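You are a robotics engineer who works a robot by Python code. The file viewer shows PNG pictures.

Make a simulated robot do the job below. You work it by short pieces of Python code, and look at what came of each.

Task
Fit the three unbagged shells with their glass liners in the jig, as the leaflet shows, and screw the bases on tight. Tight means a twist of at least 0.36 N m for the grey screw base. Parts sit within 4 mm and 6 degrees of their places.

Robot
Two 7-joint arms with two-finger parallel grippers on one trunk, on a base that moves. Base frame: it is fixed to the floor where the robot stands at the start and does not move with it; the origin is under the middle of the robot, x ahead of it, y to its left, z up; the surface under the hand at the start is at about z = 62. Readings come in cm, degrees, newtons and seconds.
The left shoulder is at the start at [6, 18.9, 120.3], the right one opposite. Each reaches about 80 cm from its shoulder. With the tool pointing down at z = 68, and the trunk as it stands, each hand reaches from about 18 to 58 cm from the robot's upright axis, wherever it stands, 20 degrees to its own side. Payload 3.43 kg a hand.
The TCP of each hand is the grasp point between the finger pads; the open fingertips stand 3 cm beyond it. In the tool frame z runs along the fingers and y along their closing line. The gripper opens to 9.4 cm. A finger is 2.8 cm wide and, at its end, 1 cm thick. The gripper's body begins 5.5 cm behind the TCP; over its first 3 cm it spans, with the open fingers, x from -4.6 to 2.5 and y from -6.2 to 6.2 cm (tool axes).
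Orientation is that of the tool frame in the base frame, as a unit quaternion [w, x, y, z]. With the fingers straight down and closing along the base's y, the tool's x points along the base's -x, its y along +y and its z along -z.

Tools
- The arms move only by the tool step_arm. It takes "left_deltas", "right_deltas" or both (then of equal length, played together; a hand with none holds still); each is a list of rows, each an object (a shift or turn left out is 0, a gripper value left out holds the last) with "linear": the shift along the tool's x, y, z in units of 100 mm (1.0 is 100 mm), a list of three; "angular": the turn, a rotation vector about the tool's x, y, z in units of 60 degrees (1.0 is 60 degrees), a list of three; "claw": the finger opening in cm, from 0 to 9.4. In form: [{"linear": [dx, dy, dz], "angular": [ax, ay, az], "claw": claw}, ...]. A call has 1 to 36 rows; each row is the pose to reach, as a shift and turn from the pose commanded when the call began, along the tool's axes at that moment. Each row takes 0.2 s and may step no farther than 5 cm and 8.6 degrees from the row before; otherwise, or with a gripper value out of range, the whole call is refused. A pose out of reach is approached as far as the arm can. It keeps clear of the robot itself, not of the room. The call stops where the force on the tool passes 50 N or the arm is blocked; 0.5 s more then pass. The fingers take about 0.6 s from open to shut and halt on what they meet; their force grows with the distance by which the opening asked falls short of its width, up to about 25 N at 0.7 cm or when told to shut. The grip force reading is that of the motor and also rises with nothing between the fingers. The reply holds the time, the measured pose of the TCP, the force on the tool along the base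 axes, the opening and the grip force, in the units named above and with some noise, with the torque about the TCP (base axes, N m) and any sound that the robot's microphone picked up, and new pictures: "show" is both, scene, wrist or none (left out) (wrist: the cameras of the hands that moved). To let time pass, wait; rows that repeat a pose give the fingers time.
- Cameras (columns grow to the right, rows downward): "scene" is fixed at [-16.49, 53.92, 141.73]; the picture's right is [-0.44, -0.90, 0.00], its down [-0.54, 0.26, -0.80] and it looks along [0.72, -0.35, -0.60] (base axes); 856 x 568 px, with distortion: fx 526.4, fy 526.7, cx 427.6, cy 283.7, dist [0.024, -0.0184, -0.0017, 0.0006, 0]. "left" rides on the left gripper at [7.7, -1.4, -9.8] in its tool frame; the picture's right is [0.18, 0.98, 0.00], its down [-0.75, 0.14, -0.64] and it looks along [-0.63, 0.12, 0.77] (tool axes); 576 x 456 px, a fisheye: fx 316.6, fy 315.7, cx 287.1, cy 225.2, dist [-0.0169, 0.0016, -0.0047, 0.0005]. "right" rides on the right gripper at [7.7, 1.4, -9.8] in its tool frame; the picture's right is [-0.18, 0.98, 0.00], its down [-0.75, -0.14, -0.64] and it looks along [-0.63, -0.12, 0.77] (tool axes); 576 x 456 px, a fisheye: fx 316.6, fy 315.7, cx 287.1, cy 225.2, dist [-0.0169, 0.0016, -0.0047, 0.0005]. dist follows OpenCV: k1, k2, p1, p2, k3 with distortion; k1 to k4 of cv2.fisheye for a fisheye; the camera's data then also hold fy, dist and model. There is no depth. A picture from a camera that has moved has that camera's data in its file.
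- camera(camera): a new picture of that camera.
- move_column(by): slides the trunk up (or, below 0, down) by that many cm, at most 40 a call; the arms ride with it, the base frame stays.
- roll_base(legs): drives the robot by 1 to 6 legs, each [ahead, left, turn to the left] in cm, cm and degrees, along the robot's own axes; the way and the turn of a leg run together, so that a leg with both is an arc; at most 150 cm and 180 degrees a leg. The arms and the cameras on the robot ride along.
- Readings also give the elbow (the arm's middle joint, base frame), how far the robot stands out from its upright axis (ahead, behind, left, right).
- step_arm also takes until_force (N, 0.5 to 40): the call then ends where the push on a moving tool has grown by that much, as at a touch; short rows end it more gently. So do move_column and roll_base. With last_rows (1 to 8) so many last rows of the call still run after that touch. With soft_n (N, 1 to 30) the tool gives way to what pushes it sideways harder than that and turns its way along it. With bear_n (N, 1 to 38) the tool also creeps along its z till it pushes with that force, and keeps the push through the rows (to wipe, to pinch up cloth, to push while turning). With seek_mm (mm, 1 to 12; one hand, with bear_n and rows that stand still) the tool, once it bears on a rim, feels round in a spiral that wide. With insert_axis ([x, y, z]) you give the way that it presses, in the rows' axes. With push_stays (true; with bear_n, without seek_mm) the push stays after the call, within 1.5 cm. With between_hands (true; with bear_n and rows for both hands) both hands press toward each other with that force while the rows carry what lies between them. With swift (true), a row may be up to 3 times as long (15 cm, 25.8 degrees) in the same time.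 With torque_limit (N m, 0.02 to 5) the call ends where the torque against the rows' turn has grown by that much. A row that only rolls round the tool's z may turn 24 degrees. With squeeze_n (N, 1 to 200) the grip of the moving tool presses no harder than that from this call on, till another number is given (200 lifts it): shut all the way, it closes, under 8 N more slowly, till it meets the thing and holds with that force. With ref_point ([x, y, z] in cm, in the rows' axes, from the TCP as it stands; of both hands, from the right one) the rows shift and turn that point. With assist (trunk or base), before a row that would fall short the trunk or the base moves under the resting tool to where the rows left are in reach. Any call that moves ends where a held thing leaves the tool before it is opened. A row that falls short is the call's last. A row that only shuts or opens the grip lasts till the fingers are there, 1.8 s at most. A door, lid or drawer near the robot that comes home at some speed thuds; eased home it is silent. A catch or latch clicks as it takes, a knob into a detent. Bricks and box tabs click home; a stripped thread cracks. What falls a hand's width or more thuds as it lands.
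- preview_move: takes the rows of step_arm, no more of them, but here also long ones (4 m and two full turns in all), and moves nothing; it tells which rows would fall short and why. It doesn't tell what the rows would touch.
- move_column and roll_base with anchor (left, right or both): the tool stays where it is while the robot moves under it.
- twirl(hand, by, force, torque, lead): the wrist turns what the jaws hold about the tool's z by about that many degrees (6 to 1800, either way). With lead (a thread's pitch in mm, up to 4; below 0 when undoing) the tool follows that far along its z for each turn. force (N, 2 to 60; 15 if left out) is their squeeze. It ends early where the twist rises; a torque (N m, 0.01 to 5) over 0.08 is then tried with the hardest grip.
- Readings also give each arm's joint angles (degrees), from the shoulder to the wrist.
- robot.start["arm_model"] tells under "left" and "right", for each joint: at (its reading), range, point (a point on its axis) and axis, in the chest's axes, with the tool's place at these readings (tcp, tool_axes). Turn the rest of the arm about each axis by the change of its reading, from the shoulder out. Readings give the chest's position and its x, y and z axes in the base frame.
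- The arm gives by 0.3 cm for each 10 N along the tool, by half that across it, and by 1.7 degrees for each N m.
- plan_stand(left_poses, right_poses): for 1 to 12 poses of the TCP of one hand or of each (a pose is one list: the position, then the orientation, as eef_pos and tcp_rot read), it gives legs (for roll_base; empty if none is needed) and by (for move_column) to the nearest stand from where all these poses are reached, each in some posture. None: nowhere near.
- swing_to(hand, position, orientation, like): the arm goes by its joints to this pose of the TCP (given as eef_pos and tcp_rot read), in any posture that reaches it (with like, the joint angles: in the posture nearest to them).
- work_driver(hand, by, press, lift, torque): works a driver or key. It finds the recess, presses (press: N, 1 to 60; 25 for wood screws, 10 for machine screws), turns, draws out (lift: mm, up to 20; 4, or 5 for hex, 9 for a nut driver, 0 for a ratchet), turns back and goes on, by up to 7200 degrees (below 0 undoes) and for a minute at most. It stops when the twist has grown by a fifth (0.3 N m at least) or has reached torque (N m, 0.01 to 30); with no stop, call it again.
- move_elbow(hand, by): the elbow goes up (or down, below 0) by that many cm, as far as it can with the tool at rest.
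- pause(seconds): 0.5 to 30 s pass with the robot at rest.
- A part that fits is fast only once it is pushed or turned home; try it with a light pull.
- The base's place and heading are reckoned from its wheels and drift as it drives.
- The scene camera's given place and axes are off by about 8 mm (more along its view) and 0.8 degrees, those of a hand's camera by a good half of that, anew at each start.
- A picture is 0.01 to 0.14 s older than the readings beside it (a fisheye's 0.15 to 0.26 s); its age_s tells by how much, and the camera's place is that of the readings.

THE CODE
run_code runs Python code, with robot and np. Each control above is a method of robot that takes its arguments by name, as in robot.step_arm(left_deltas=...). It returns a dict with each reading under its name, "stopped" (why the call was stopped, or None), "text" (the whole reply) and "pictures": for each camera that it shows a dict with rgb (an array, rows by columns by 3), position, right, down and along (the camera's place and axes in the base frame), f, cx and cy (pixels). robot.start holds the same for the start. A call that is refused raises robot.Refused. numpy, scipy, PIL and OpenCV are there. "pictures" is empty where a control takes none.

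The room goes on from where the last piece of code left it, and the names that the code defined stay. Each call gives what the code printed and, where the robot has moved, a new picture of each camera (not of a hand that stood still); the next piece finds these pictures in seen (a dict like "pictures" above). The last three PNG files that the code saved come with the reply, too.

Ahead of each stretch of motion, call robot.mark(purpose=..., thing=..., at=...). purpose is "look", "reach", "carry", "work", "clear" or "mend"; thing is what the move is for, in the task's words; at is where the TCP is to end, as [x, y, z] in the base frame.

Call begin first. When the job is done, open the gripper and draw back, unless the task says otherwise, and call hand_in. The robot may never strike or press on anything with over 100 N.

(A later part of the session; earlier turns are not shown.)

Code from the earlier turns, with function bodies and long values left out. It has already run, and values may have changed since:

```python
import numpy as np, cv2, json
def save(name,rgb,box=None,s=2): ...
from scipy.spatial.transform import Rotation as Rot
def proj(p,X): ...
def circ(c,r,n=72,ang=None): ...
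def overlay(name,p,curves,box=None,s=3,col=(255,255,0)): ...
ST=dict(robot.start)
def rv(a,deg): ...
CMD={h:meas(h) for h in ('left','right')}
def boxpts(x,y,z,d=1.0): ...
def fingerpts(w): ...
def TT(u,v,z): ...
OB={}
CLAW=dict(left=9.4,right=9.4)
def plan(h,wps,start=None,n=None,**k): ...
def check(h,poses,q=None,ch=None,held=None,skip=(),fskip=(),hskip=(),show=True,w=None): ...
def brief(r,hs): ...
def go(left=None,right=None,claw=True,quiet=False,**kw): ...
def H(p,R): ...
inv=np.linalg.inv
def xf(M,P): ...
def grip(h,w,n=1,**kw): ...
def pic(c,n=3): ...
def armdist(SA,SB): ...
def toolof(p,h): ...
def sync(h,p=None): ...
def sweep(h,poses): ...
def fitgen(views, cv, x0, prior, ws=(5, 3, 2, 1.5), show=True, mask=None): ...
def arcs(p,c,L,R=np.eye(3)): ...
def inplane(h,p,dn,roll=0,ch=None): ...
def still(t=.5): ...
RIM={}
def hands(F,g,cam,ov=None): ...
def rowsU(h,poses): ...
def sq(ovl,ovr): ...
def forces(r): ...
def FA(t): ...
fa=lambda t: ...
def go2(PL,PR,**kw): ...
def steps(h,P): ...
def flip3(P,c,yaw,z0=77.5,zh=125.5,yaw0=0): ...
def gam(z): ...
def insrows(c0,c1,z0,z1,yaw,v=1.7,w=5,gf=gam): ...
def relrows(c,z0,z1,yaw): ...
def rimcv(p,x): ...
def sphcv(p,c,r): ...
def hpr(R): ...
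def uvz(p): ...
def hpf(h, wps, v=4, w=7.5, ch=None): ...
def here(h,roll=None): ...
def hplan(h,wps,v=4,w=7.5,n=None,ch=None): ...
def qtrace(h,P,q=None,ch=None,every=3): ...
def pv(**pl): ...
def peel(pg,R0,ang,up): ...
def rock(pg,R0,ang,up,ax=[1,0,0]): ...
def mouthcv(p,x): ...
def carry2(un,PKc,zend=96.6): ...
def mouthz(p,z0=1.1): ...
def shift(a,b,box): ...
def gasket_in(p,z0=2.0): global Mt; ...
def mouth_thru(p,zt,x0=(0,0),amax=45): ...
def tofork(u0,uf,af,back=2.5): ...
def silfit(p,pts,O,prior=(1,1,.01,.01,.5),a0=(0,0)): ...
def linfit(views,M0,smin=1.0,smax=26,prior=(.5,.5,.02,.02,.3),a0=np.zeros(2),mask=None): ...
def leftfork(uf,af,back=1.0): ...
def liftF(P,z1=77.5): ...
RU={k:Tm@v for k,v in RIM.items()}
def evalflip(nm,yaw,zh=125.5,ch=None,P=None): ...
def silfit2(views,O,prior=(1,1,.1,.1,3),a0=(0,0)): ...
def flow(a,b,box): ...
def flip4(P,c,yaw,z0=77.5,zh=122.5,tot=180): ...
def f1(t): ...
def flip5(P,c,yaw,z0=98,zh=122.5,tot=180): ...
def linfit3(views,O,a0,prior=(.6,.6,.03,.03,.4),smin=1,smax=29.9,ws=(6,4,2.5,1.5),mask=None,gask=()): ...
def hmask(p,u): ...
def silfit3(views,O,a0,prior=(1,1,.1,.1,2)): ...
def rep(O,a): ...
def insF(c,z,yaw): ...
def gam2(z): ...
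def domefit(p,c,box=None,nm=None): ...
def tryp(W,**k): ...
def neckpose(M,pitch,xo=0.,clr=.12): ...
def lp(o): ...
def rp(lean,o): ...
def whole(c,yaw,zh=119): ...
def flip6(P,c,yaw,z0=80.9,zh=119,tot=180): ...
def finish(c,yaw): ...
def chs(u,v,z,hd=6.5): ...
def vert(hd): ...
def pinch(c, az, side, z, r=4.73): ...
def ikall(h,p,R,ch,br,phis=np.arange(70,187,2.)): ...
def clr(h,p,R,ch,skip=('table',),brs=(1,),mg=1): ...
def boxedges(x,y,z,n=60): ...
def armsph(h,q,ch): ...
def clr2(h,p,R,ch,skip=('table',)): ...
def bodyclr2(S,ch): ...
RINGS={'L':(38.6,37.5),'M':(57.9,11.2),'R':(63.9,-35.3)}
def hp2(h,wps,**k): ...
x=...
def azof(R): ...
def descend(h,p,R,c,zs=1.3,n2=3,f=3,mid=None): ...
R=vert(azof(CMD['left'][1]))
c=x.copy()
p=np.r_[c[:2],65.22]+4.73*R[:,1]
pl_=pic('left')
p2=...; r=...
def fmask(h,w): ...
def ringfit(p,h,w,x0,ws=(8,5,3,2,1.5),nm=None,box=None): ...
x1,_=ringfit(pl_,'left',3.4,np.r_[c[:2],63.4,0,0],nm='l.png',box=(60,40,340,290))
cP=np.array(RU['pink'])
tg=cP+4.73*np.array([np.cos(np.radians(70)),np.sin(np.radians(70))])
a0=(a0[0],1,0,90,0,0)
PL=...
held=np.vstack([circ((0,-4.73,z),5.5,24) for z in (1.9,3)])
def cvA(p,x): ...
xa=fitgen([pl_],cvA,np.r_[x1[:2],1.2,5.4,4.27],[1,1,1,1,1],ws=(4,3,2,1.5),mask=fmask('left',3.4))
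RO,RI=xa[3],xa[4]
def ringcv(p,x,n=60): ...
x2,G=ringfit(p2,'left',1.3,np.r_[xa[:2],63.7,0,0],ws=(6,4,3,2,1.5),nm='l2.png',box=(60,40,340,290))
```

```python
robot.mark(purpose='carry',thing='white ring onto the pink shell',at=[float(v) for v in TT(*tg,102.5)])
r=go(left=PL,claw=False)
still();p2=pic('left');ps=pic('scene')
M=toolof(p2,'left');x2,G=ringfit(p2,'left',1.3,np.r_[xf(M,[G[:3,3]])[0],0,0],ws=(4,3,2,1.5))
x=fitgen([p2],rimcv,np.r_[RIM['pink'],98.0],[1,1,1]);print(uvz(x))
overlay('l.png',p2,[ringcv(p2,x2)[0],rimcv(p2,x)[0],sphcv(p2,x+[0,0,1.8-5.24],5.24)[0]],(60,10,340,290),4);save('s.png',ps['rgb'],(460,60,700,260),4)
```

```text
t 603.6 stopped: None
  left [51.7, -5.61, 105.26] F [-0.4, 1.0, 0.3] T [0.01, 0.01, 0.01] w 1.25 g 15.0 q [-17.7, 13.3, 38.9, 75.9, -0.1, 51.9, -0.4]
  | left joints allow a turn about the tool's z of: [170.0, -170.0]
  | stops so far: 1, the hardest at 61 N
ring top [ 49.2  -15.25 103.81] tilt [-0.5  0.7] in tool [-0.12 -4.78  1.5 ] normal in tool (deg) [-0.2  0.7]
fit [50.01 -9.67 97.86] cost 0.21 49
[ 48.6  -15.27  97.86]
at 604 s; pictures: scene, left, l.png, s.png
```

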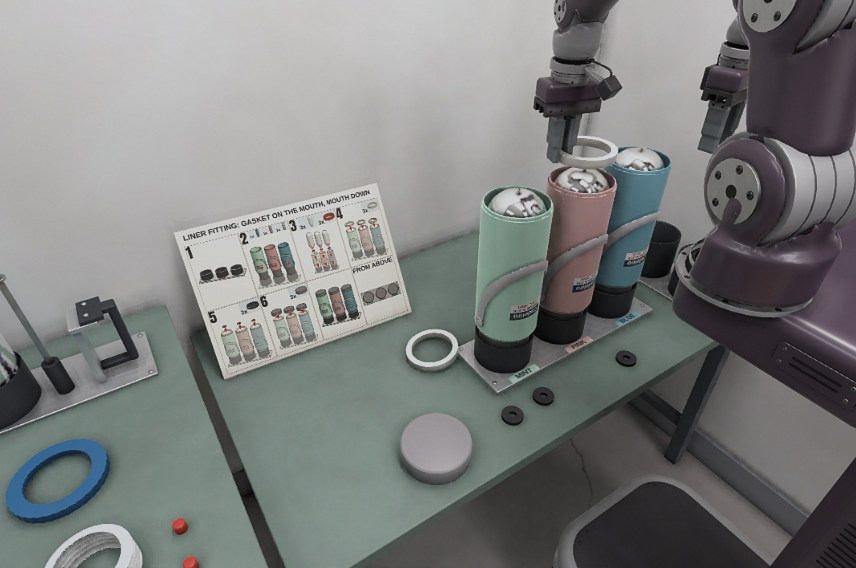

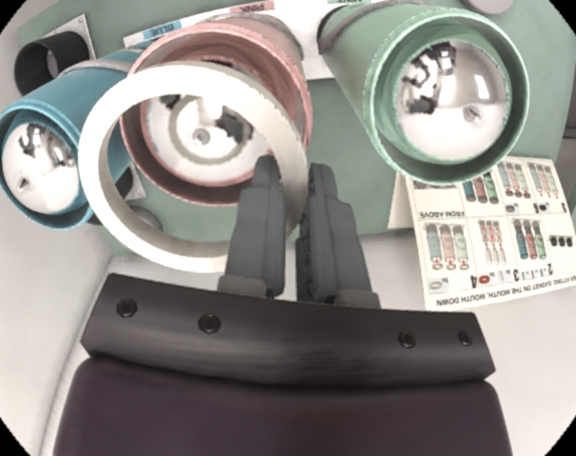

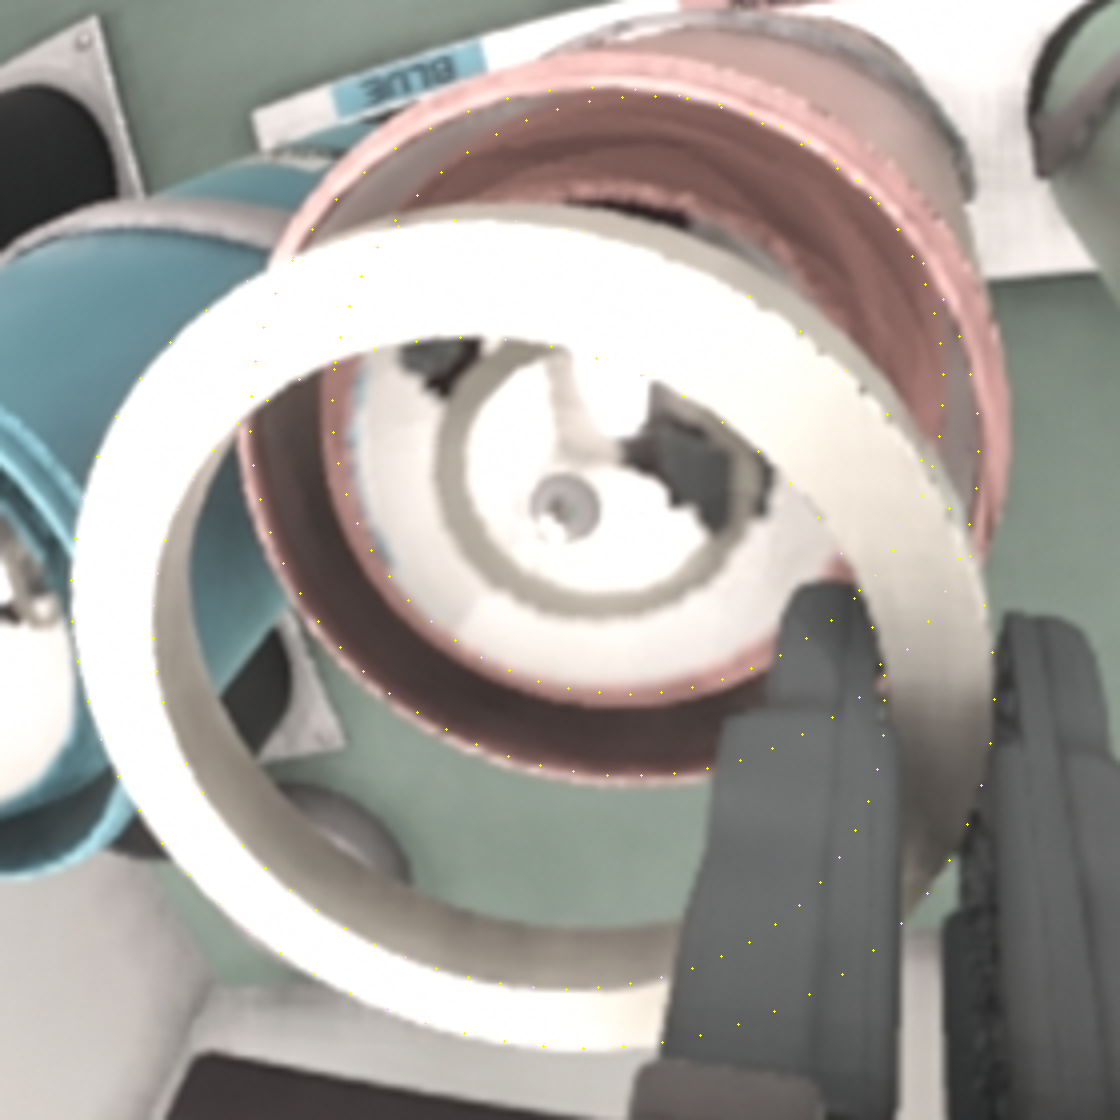

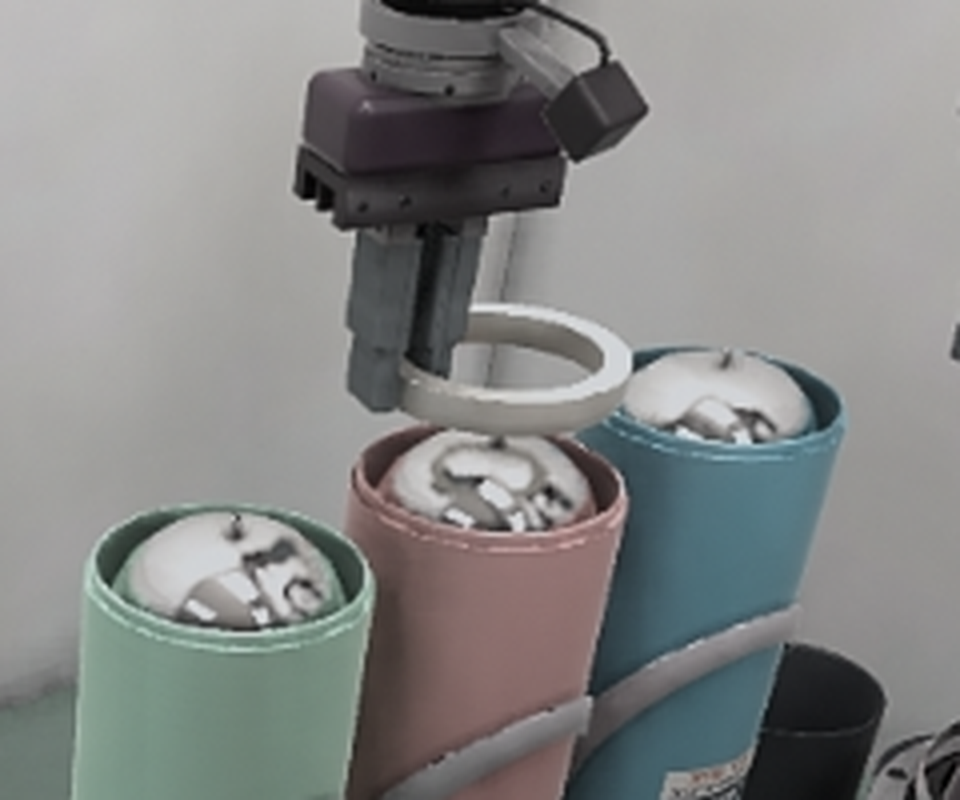

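```python
HR=1.55
def ringpose(h,p,x,G,al,dz,lat=0.1):
    # wanted tool pose: ring bottom centre over rim centre x, far side lower by al degrees; corrected by the present command offset
    M=toolof(p,h);R0=vert(azof(M[:3,:3]));s=np.sign(G[1,3]);R=R0@rv([1,0,0],s*al);b=G[:3,3]+[0,0,HR]
    t=x[:3]+[0,0,dz]+s*R0[:,1]*lat-R@b;return t+(CMD[h][0]-M[:3,3])*[1,1,1],R@(M[:3,:3].T@CMD[h][1])
p,R=ringpose('left',p2,x,G,10,0.5);print(uvz(p),(R@[0,-9,0]).round(2),(CMD['left'][0]-toolof(p2,'left')[:3,3]).round(2))
P=plan('left',[(p+[0,0,1.0],R,0)],w=4);pv(left=P+[(p,R,0)])
r=go(left=P,claw=False);still(.5);p3=pic('left');M=toolof(p3,'left')
x3=fitgen([p3],rimcv,x,[1,1,1],mask=fmask('left',1.3));cb=xf(M,[G[:3,3]+[0,0,HR]])[0];print('ring bottom - rim (tool axes)',(vert(azof(M[:3,:3])).T@(cb-x3)).round(2),(vert(azof(M[:3,:3])).T@(cb-x)).round(2))
overlay('l.png',p3,[rimcv(p3,x3)[0],sphcv(p3,x3+[0,0,1.8-5.24],5.24)[0]],(60,10,340,290),4)
```

```text
[ 49.66 -11.38 102.37] [-1.77 -8.69 -1.56] [-0.08 -0.03  0.18]
every row is in reach
t 605.4 stopped: None
  left [50.97, -6.3, 103.2] F [-0.7, 0.2, 0.1] T [0.02, -0.02, 0.01] w 1.24 g 14.6 q [-24.0, 13.8, 41.3, 77.0, -13.1, 49.2, 14.7]
  | left joints allow a turn about the tool's z of: [180.0, -160.0]
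  | stops so far: 1, the hardest at 61 N
fit [50.14 -9.49 97.95] cost 0.21 33
ring bottom - rim (tool axes) [ 0.06 -0.31 -1.46] [-0.03 -0.1  -1.55]
at 606 s; pictures: scene, left, l.png
```

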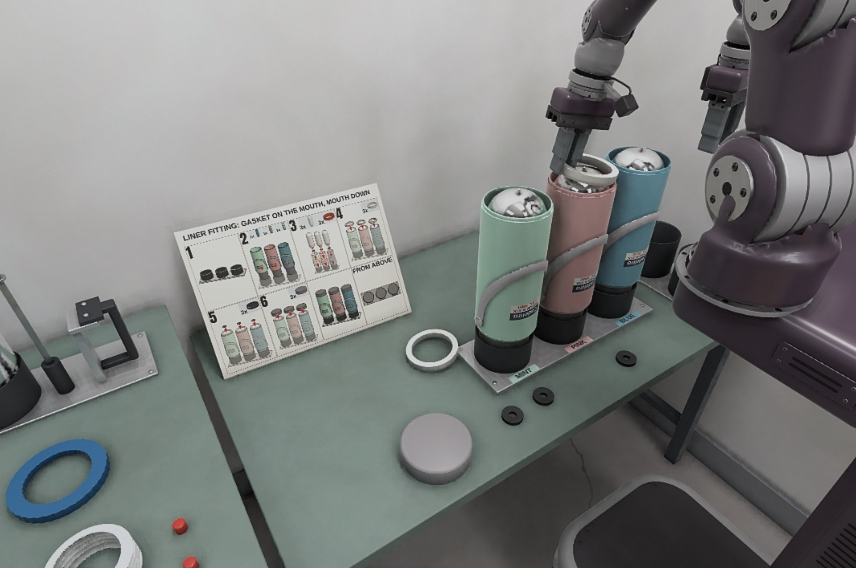

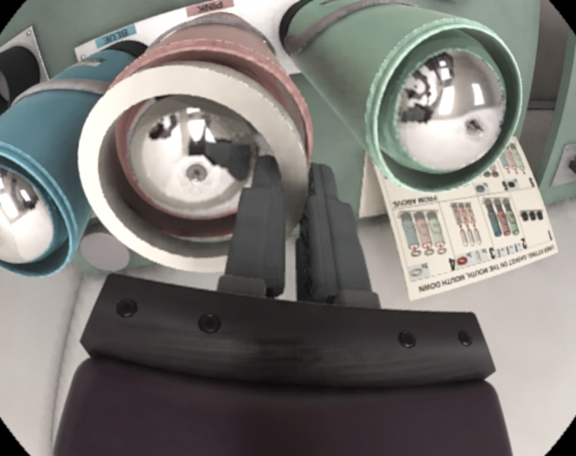

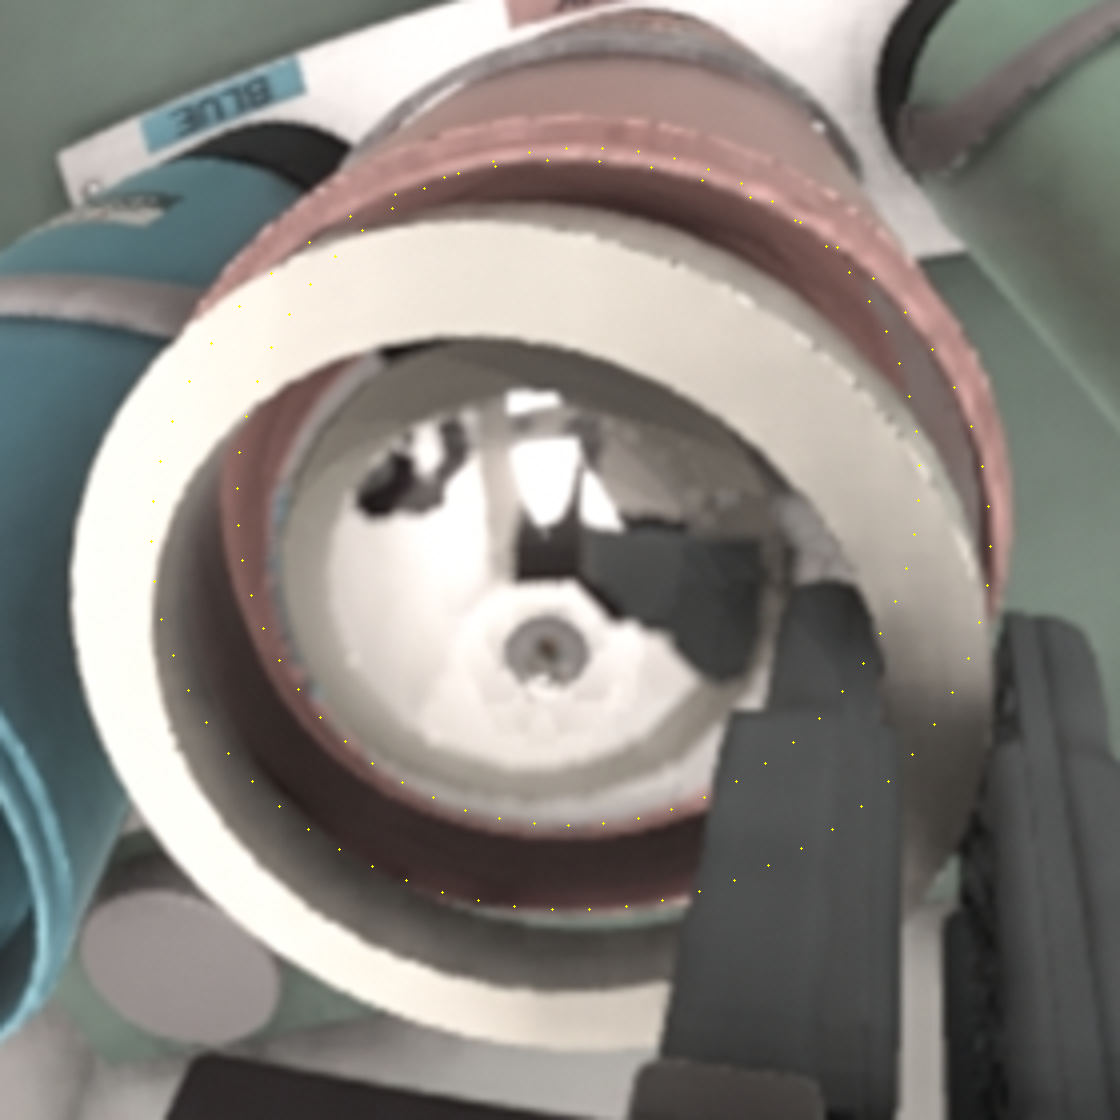

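```python
R0=vert(azof(M[:3,:3]));p0,R=CMD['left'];pe=p0+[0,0,-1.05]+0.08*R0[:,1]
r=go(left=[(p0+(pe-p0)*k/3,R,0) for k in (1,2,3)],claw=False,until_force=3)
p3=pic('left',1);save('l0.png',p3['rgb'],(60,10,340,290),3)
r=grip('left',1.9);still();p3=pic('left');ps=pic('scene');save('l.png',p3['rgb'],(60,10,340,290),4);save('s.png',ps['rgb'],(520,110,660,230),7)
```

```text
t 607.2 stopped: stopped in row 3 (left hand): the force on the tool changed by as much as was asked; the commanded pose now lies on the row's line, as far along as the tool got
  left [51.01, -6.3, 102.38] F [0.0, 0.8, 0.0] T [0.03, -0.05, 0.04] w 1.24 g 15.0 q [-23.9, 14.4, 41.8, 76.9, -13.3, 48.2, 14.9]
  | left joints allow a turn about the tool's z of: [180.0, -160.0]
  | stops so far: 1, the hardest at 61 N
  | stopped in row 3 (left hand): the force on the tool changed by as much as was asked; the commanded pose now lies on the row's line, as far along as the tool got
t 607.9 stopped: None
  left [50.99, -6.38, 102.61] F [-0.4, 1.2, 2.5] T [-0.01, 0.01, 0.01] w 1.85 g 0.1 q [-23.9, 14.3, 41.7, 76.9, -13.3, 48.4, 14.9]
  | left joints allow a turn about the tool's z of: [180.0, -160.0]
  | stops so far: 1, the hardest at 61 N
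at 608 s; pictures: scene, left, l0.png, l.png, s.png
```

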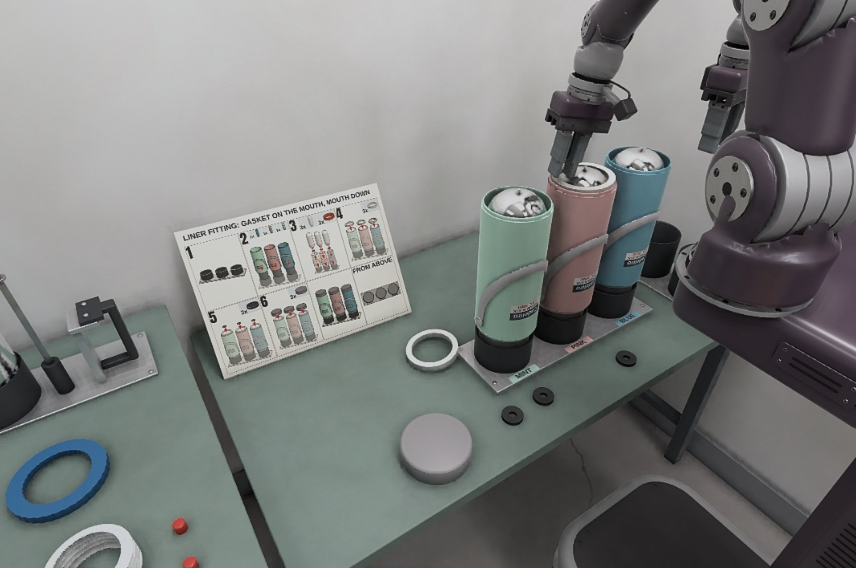

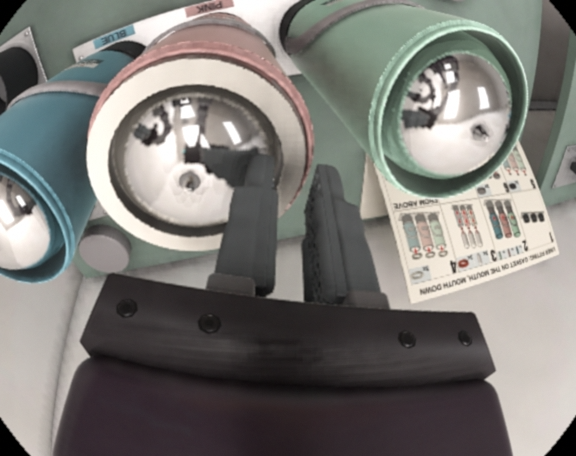

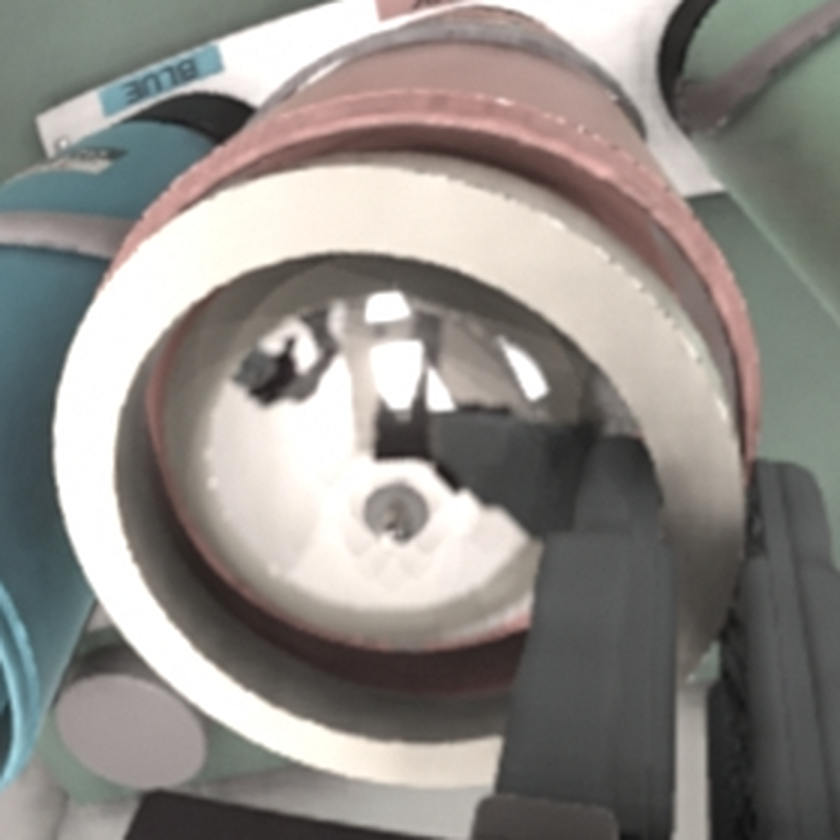

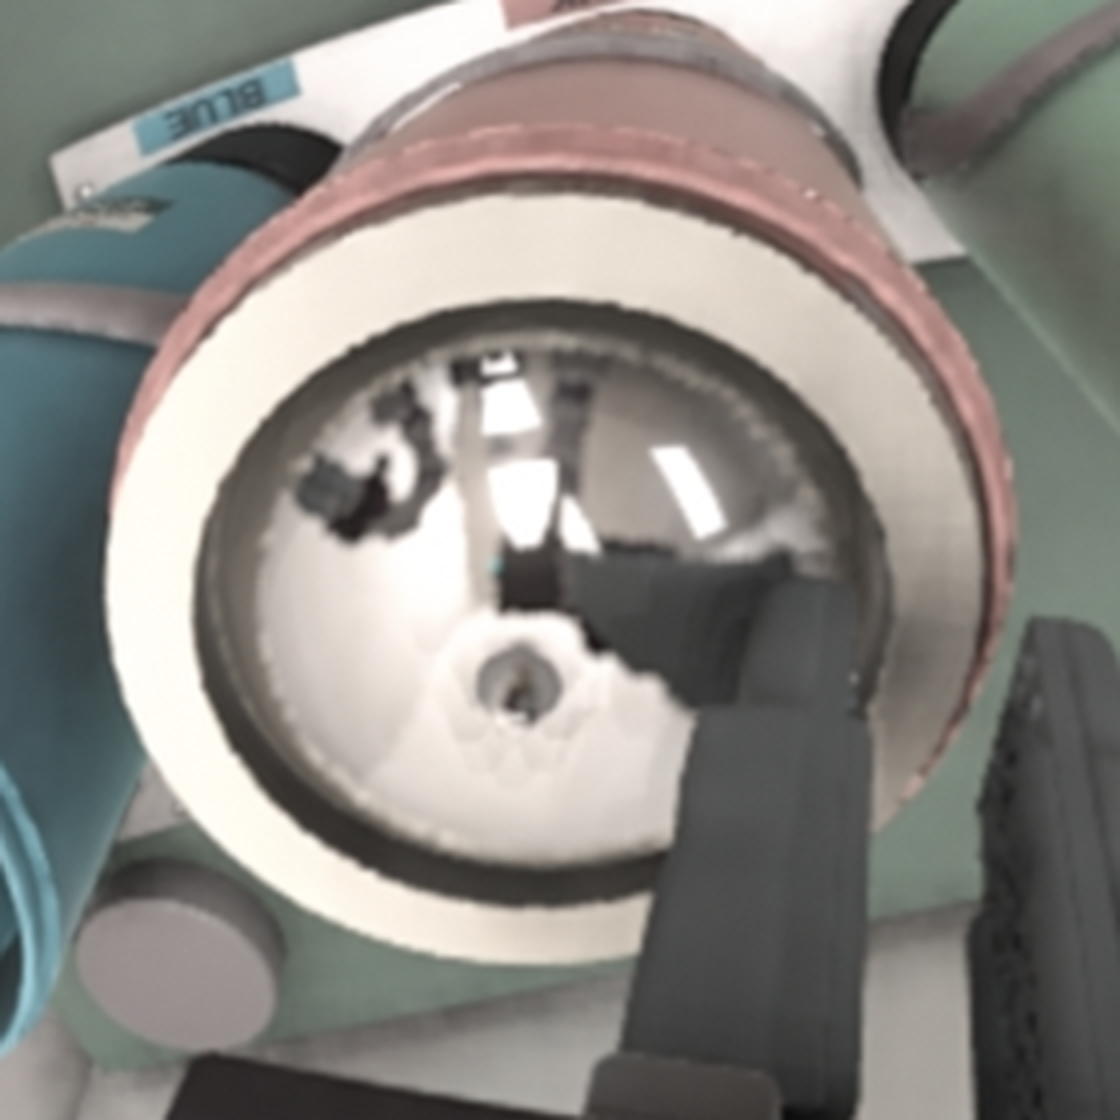

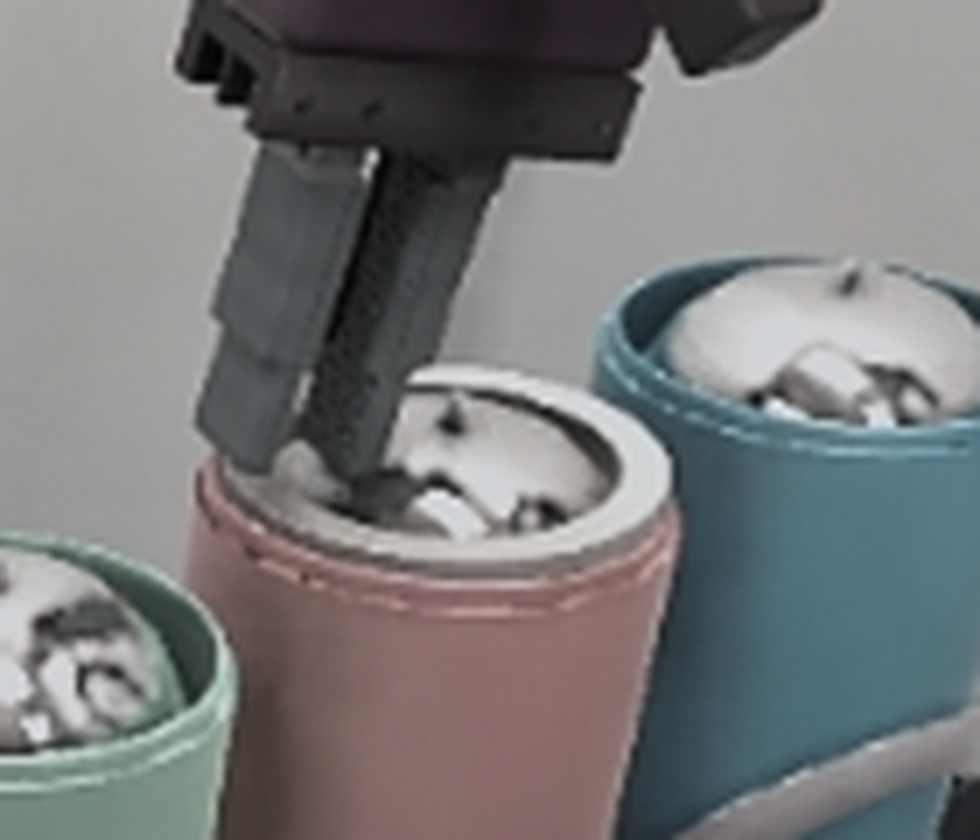

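```python
xr,_=ringfit(p3,'left',1.9,np.r_[x[:2],98.7,0,0],ws=(8,5,3,2,1.5),nm='l.png',box=(60,10,340,290));print('over rim',(xr[:3]-x).round(2))
def shellcv(p,x):
    X1,T1=arcs(p,x,[(6.07,-0.72,'n',60),(5.8,0,'n',60)]);return X1,T1
overlay('l2.png',p3,[shellcv(p3,x)[0]],(60,10,340,200),5)
print(ST['left_mean force'])
```

```text
ring top [ 48.65 -15.17  98.75] tilt [-2.7  0.8] in tool [-0.11 -4.65  3.04] normal in tool (deg) [-0.5 12.5]
over rim [0.04 0.11 0.9 ]
[0.02, 0.92, 3.06]
at 608 s; pictures: l.png, l2.png
```

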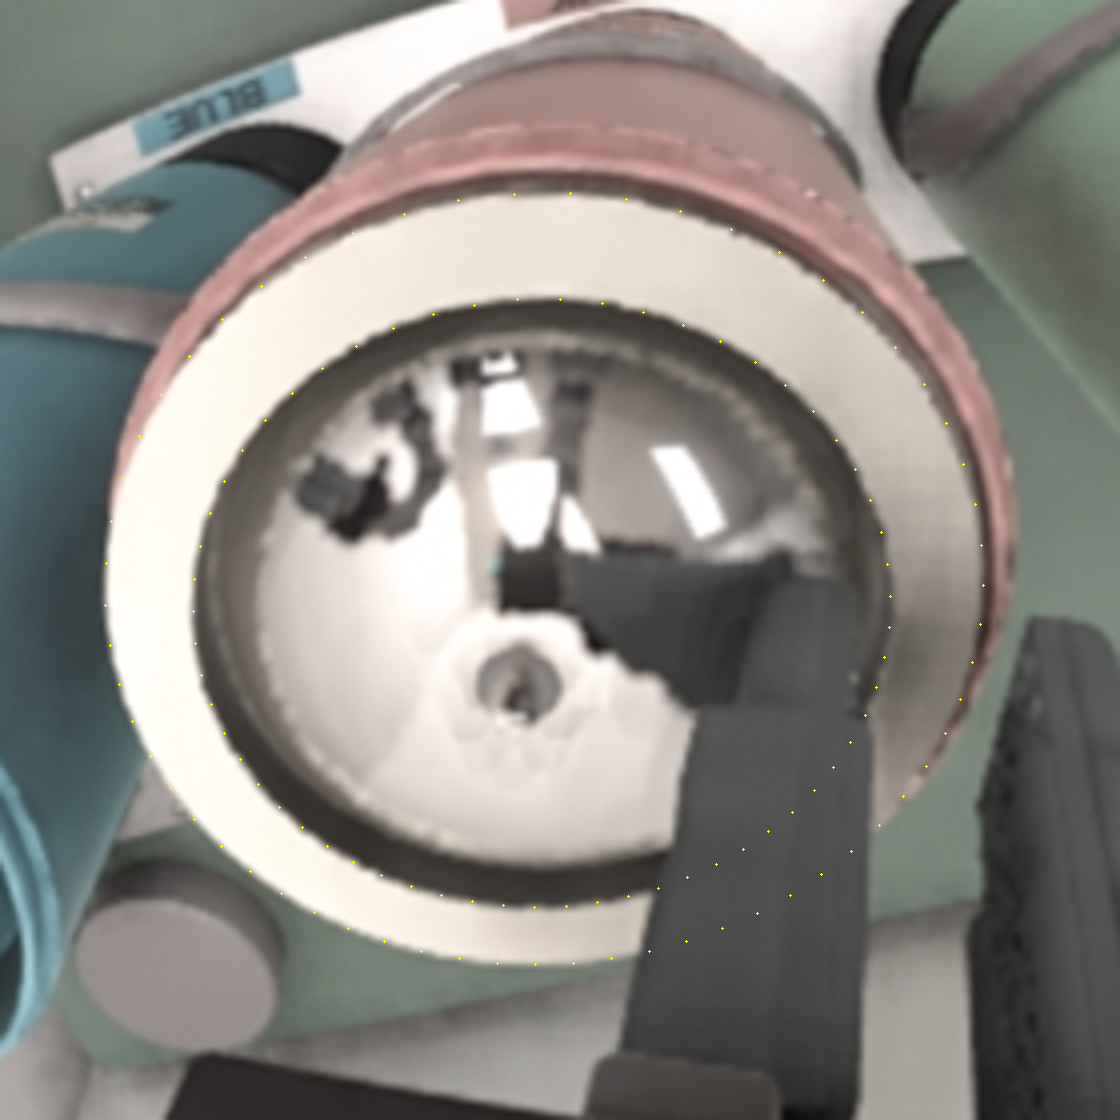

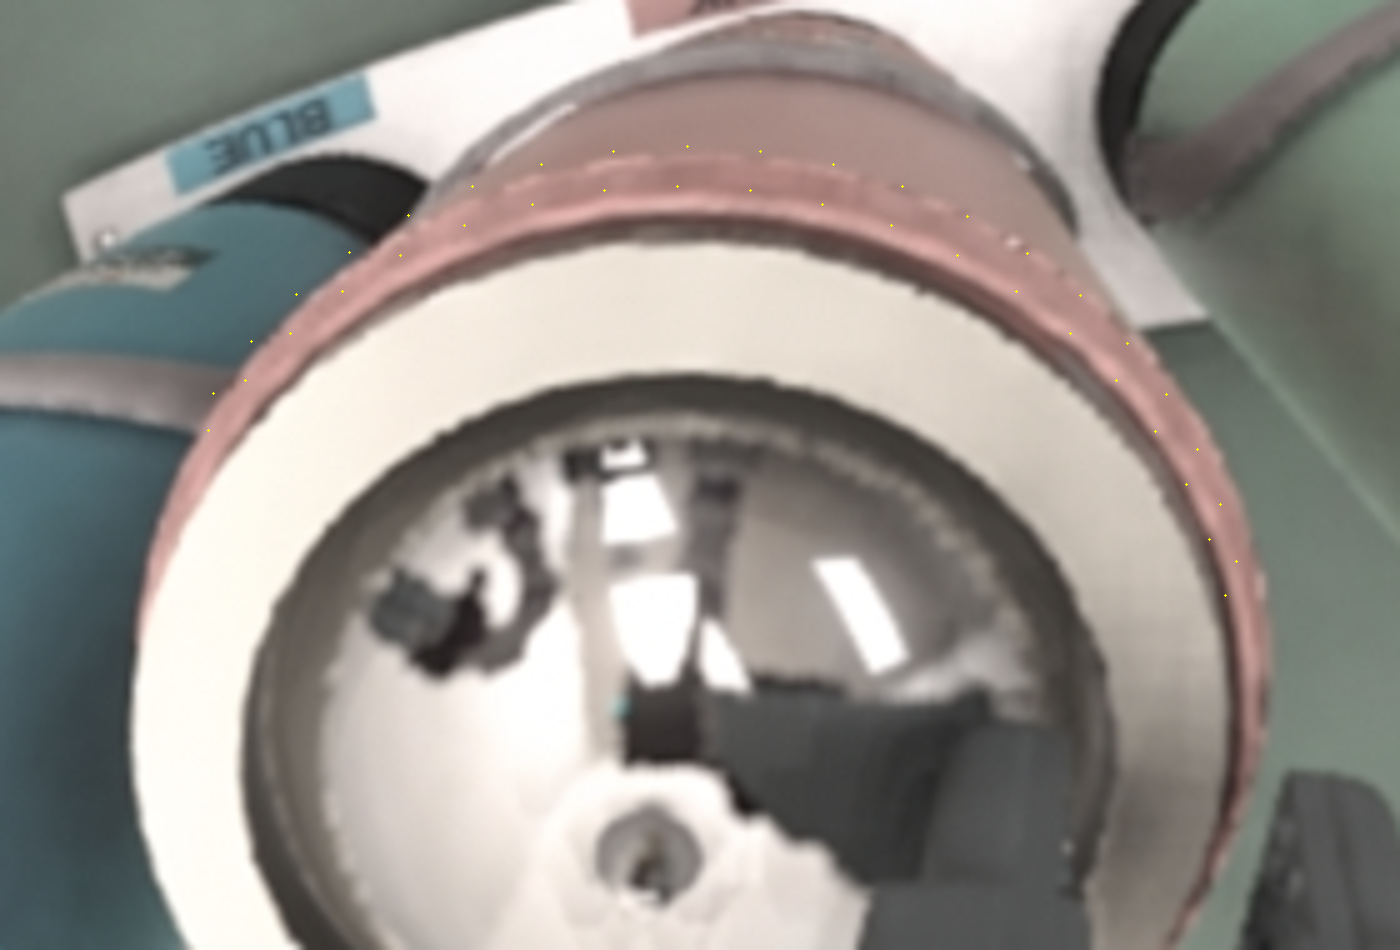

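```python
robot.mark(purpose='work',thing='press the white ring home in the pink shell',at=[float(v) for v in np.r_[xr[:2],101.7]])
sync('left');p0,R=CMD['left'];cc=np.r_[(xr[:2]+x[:2])/2,0];Rv=inplane('left',cc+[0,0,102],90)
P=plan('left',[(p0+[0,0,1.6]+0.3*R0[:,1],R,1.9),(cc+[0,0,104.6]+2.2*R0[:,1],Rv,5),(cc+[0,0,104.3],Rv,8.8),(cc+[0,0,102.6],Rv,8.8)],v=1.5,w=4)
print(len(P));r=go(left=P);still();p4=pic('left')
xr4,_=ringfit(p4,'left',8.8,xr,ws=(5,3,2,1.5),nm='l.png');print(ST['left_mean force'])
```

```text
9
t 610.5 stopped: None
  left [50.36, -10.31, 102.52] F [-0.1, 0.1, 0.7] T [0.02, 0.02, 0.01] w 8.83 g 0.1 q [-24.7, 15.5, 40.3, 76.5, -0.3, 47.8, 0.5]
  | left joints allow a turn about the tool's z of: [170.0, -170.0]
  | stops so far: 1, the hardest at 61 N
ring top [ 48.48 -15.02  98.78] tilt [-2.8  0.7] in tool [0.19 0.22 3.74] normal in tool (deg) [0.5 3.1]
[0.09, 0.07, -0.21]
at 611 s; pictures: scene, left, l.png
```

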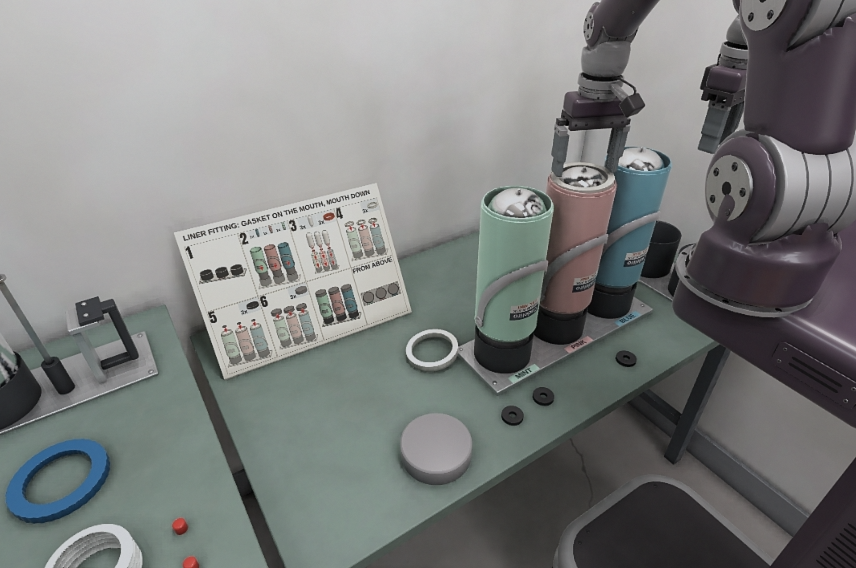

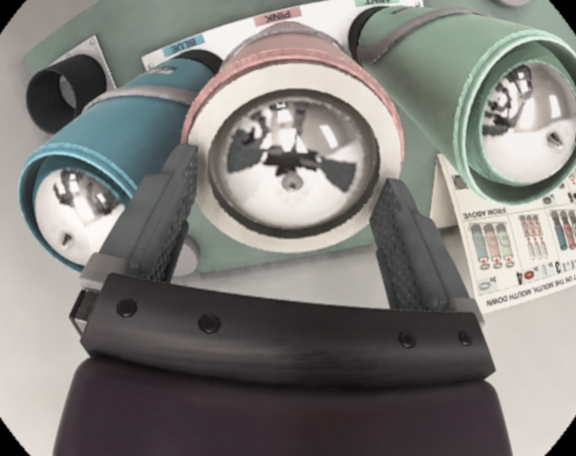

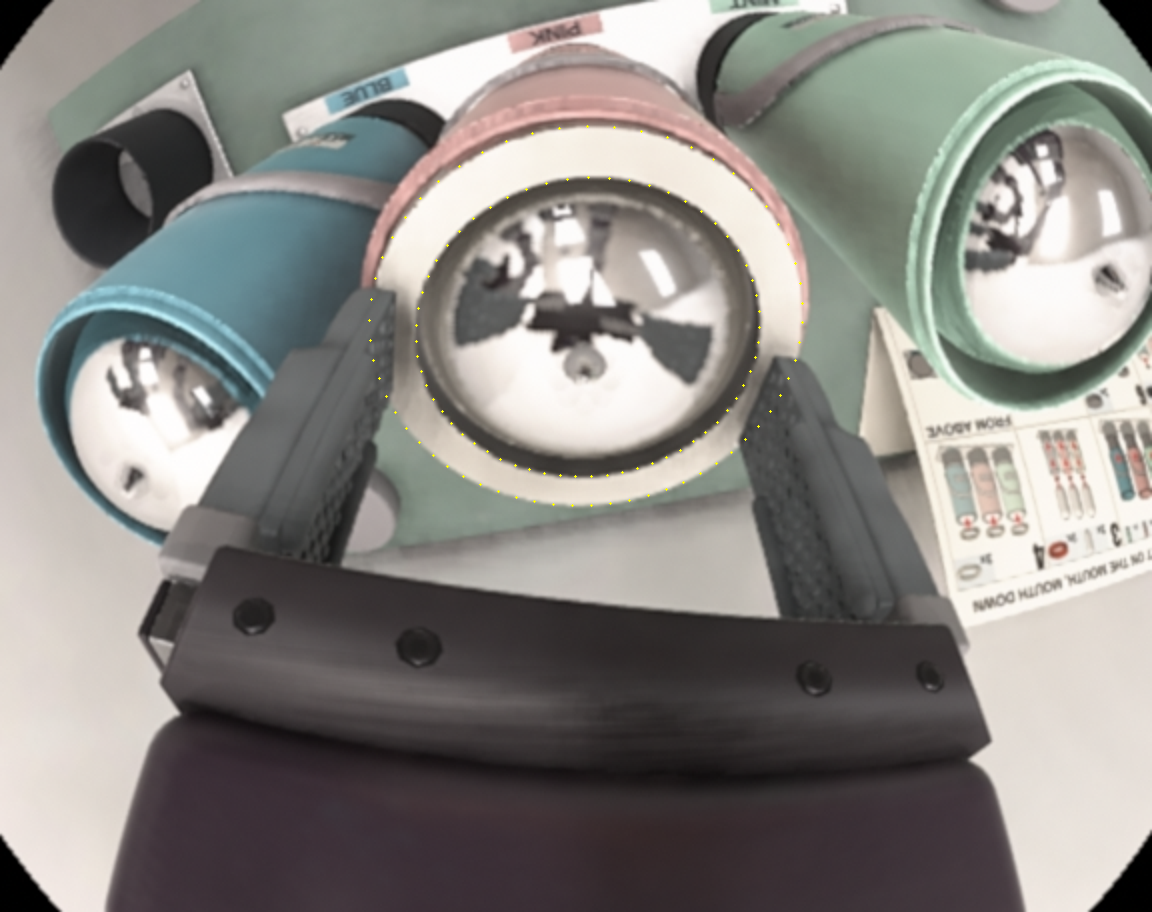

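```python
p0,R=CMD['left'];d=R@np.array([0.15,0.18,0])
r=go(left=[(p0+d*min(1,k/2)+[0,0,-z],R,8.8) for k,z in enumerate([.35,.6,.8,1.0,1.15,1.3,1.45,1.6,1.75,1.9],1)],claw=False,until_force=12)
r=still();print(r['left_mean force'],r['left_torque'],r['left_eef_pos']);p4=pic('left');ps=pic('scene')
xr4,_=ringfit(p4,'left',8.8,xr4,ws=(5,3,2,1.5),nm='l.png');save('s.png',ps['rgb'],(520,110,660,230),7)
```

```text
t 613.0 stopped: stopped in row 7 (left hand): the force on the tool changed by as much as was asked; the commanded pose now lies on the row's line, as far along as the tool got
  left [50.17, -10.15, 101.87] F [0.8, -0.4, 2.4] T [0.0, -0.01, 0.03] w 8.83 g 0.2 q [-24.5, 15.4, 41.0, 77.2, -0.3, 46.3, 0.3]
  | left joints allow a turn about the tool's z of: [170.0, -170.0]
  | stops so far: 1, the hardest at 61 N
  | stopped in row 7 (left hand): the force on the tool changed by as much as was asked; the commanded pose now lies on the row's line, as far along as the tool got
[-0.15, -0.35, 2.05] [-0.05, -0.02, -0.03] [50.21, -10.15, 101.88]
ring top [ 48.66 -15.12  98.82] tilt [0.1 0.1] in tool [-0.08 -0.1   3.11] normal in tool (deg) [0.3 0.1]
at 613 s; pictures: scene, left, l.png, s.png
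```

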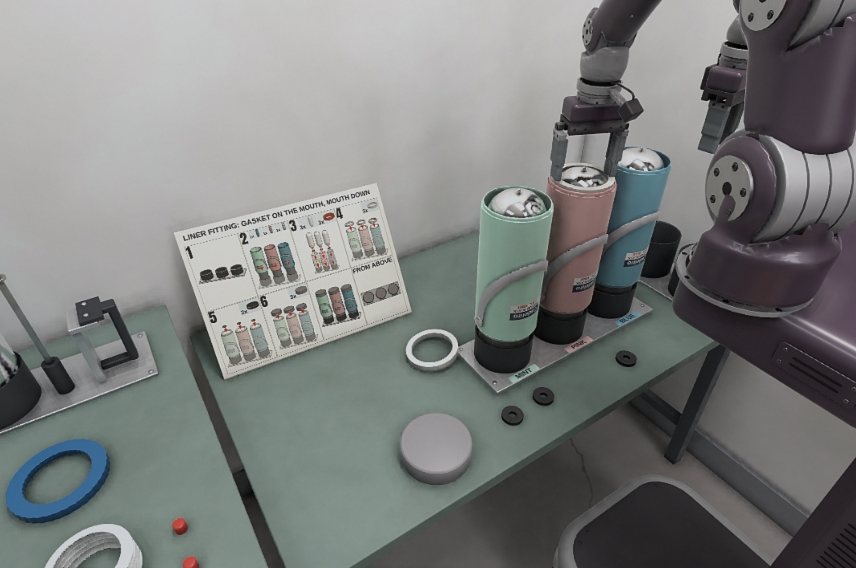

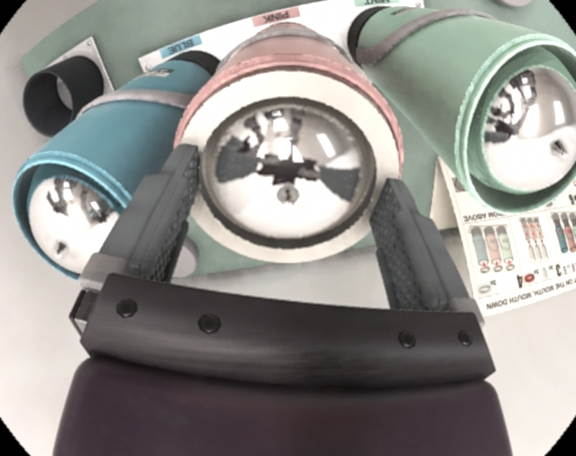

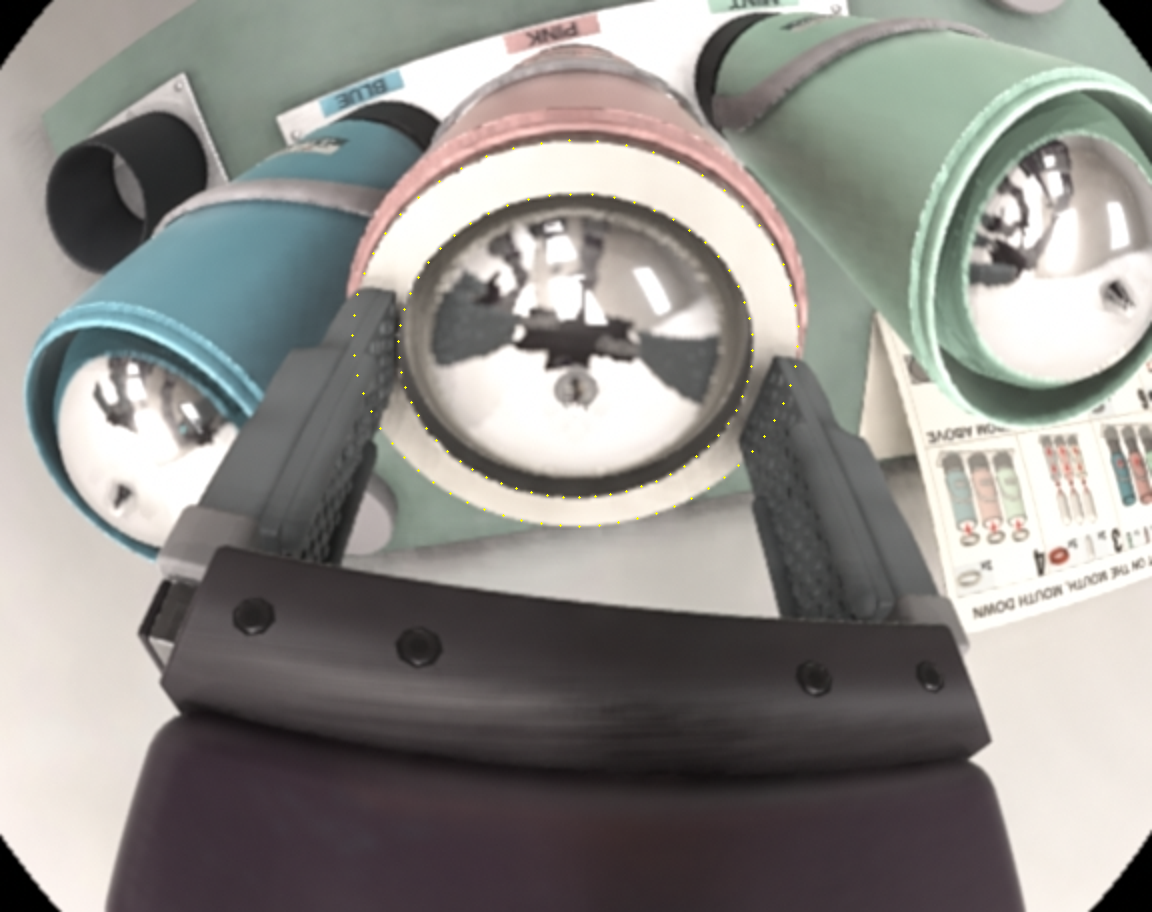

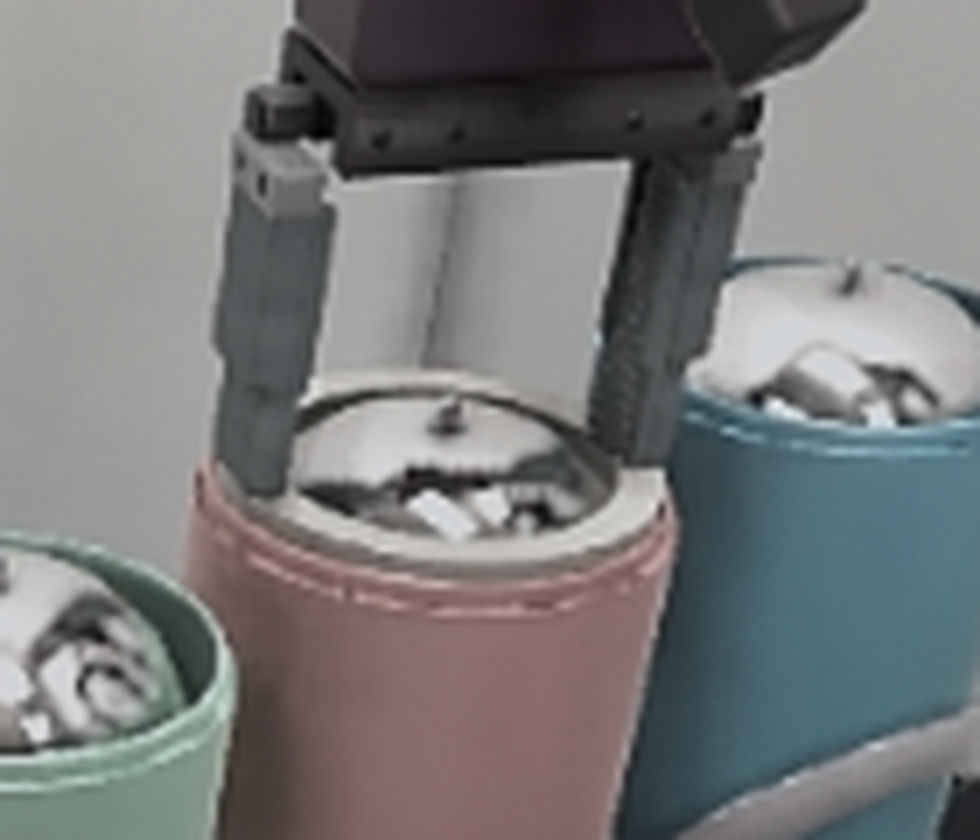

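```python
for k in ('pink','mint','blue'): OB[k+'D']=[(RIM[k][0],RIM[k][1],5.6,98,99.0),(RIM[k][0],RIM[k][1],2.2,98,100.7)]
RINGP={'pink':xr4}
def ipl(h): 
    a=here(h);return (a[0],1,0,90,0,a[5])
cM=np.array(RINGS['M']);azM=107;gM=cM+4.77*np.array([np.cos(np.radians(azM)),np.sin(np.radians(azM))]);sync('left')
PL=hplan('left',[ipl('left'),((49,-13,105.5),1,0,90,0,8.4),((52,2,106.5),1,0,90,0,6),((55,16,102),1,0,90,0,4),((gM[0],gM[1]+1.2,88),1,0,90,0,3.4),((gM[0],gM[1],75),1,0,90,0,3.4)],v=4.3)
print(len(PL),steps('left',PL));check('left',PL+[(PL[-1][0]-[0,0,10],PL[-1][1],3.4)],skip=('table','ringM'));t=robot.preview_move(left_deltas=rowsU('left',PL+[(PL[-1][0]-[0,0,10],PL[-1][1],3.4)]))['text'];print(t)
```

```text
17 (np.float64(5.8), np.float64(4.1))
left n 18 ikerr 0.00 qend [17. 99. 19. 23.  0. 39.  0.] qmin [-24.  10.  19.  23.   0.  35.  -0.] qmax [18. 99. 40. 79.  0. 54.  0.] 
    [(('fing', 'pinkD'), (1.1, 0)), (('fing', 'pinkJ'), (2.1, 0)), (('fing', 'mintD'), (2.6, 3)), (('body', 'mintJ'), (3.1, 17)), (('arm', 'mintJ'), (3.2, 17))]
every row is in reach
at 613 s; pictures: scene
```

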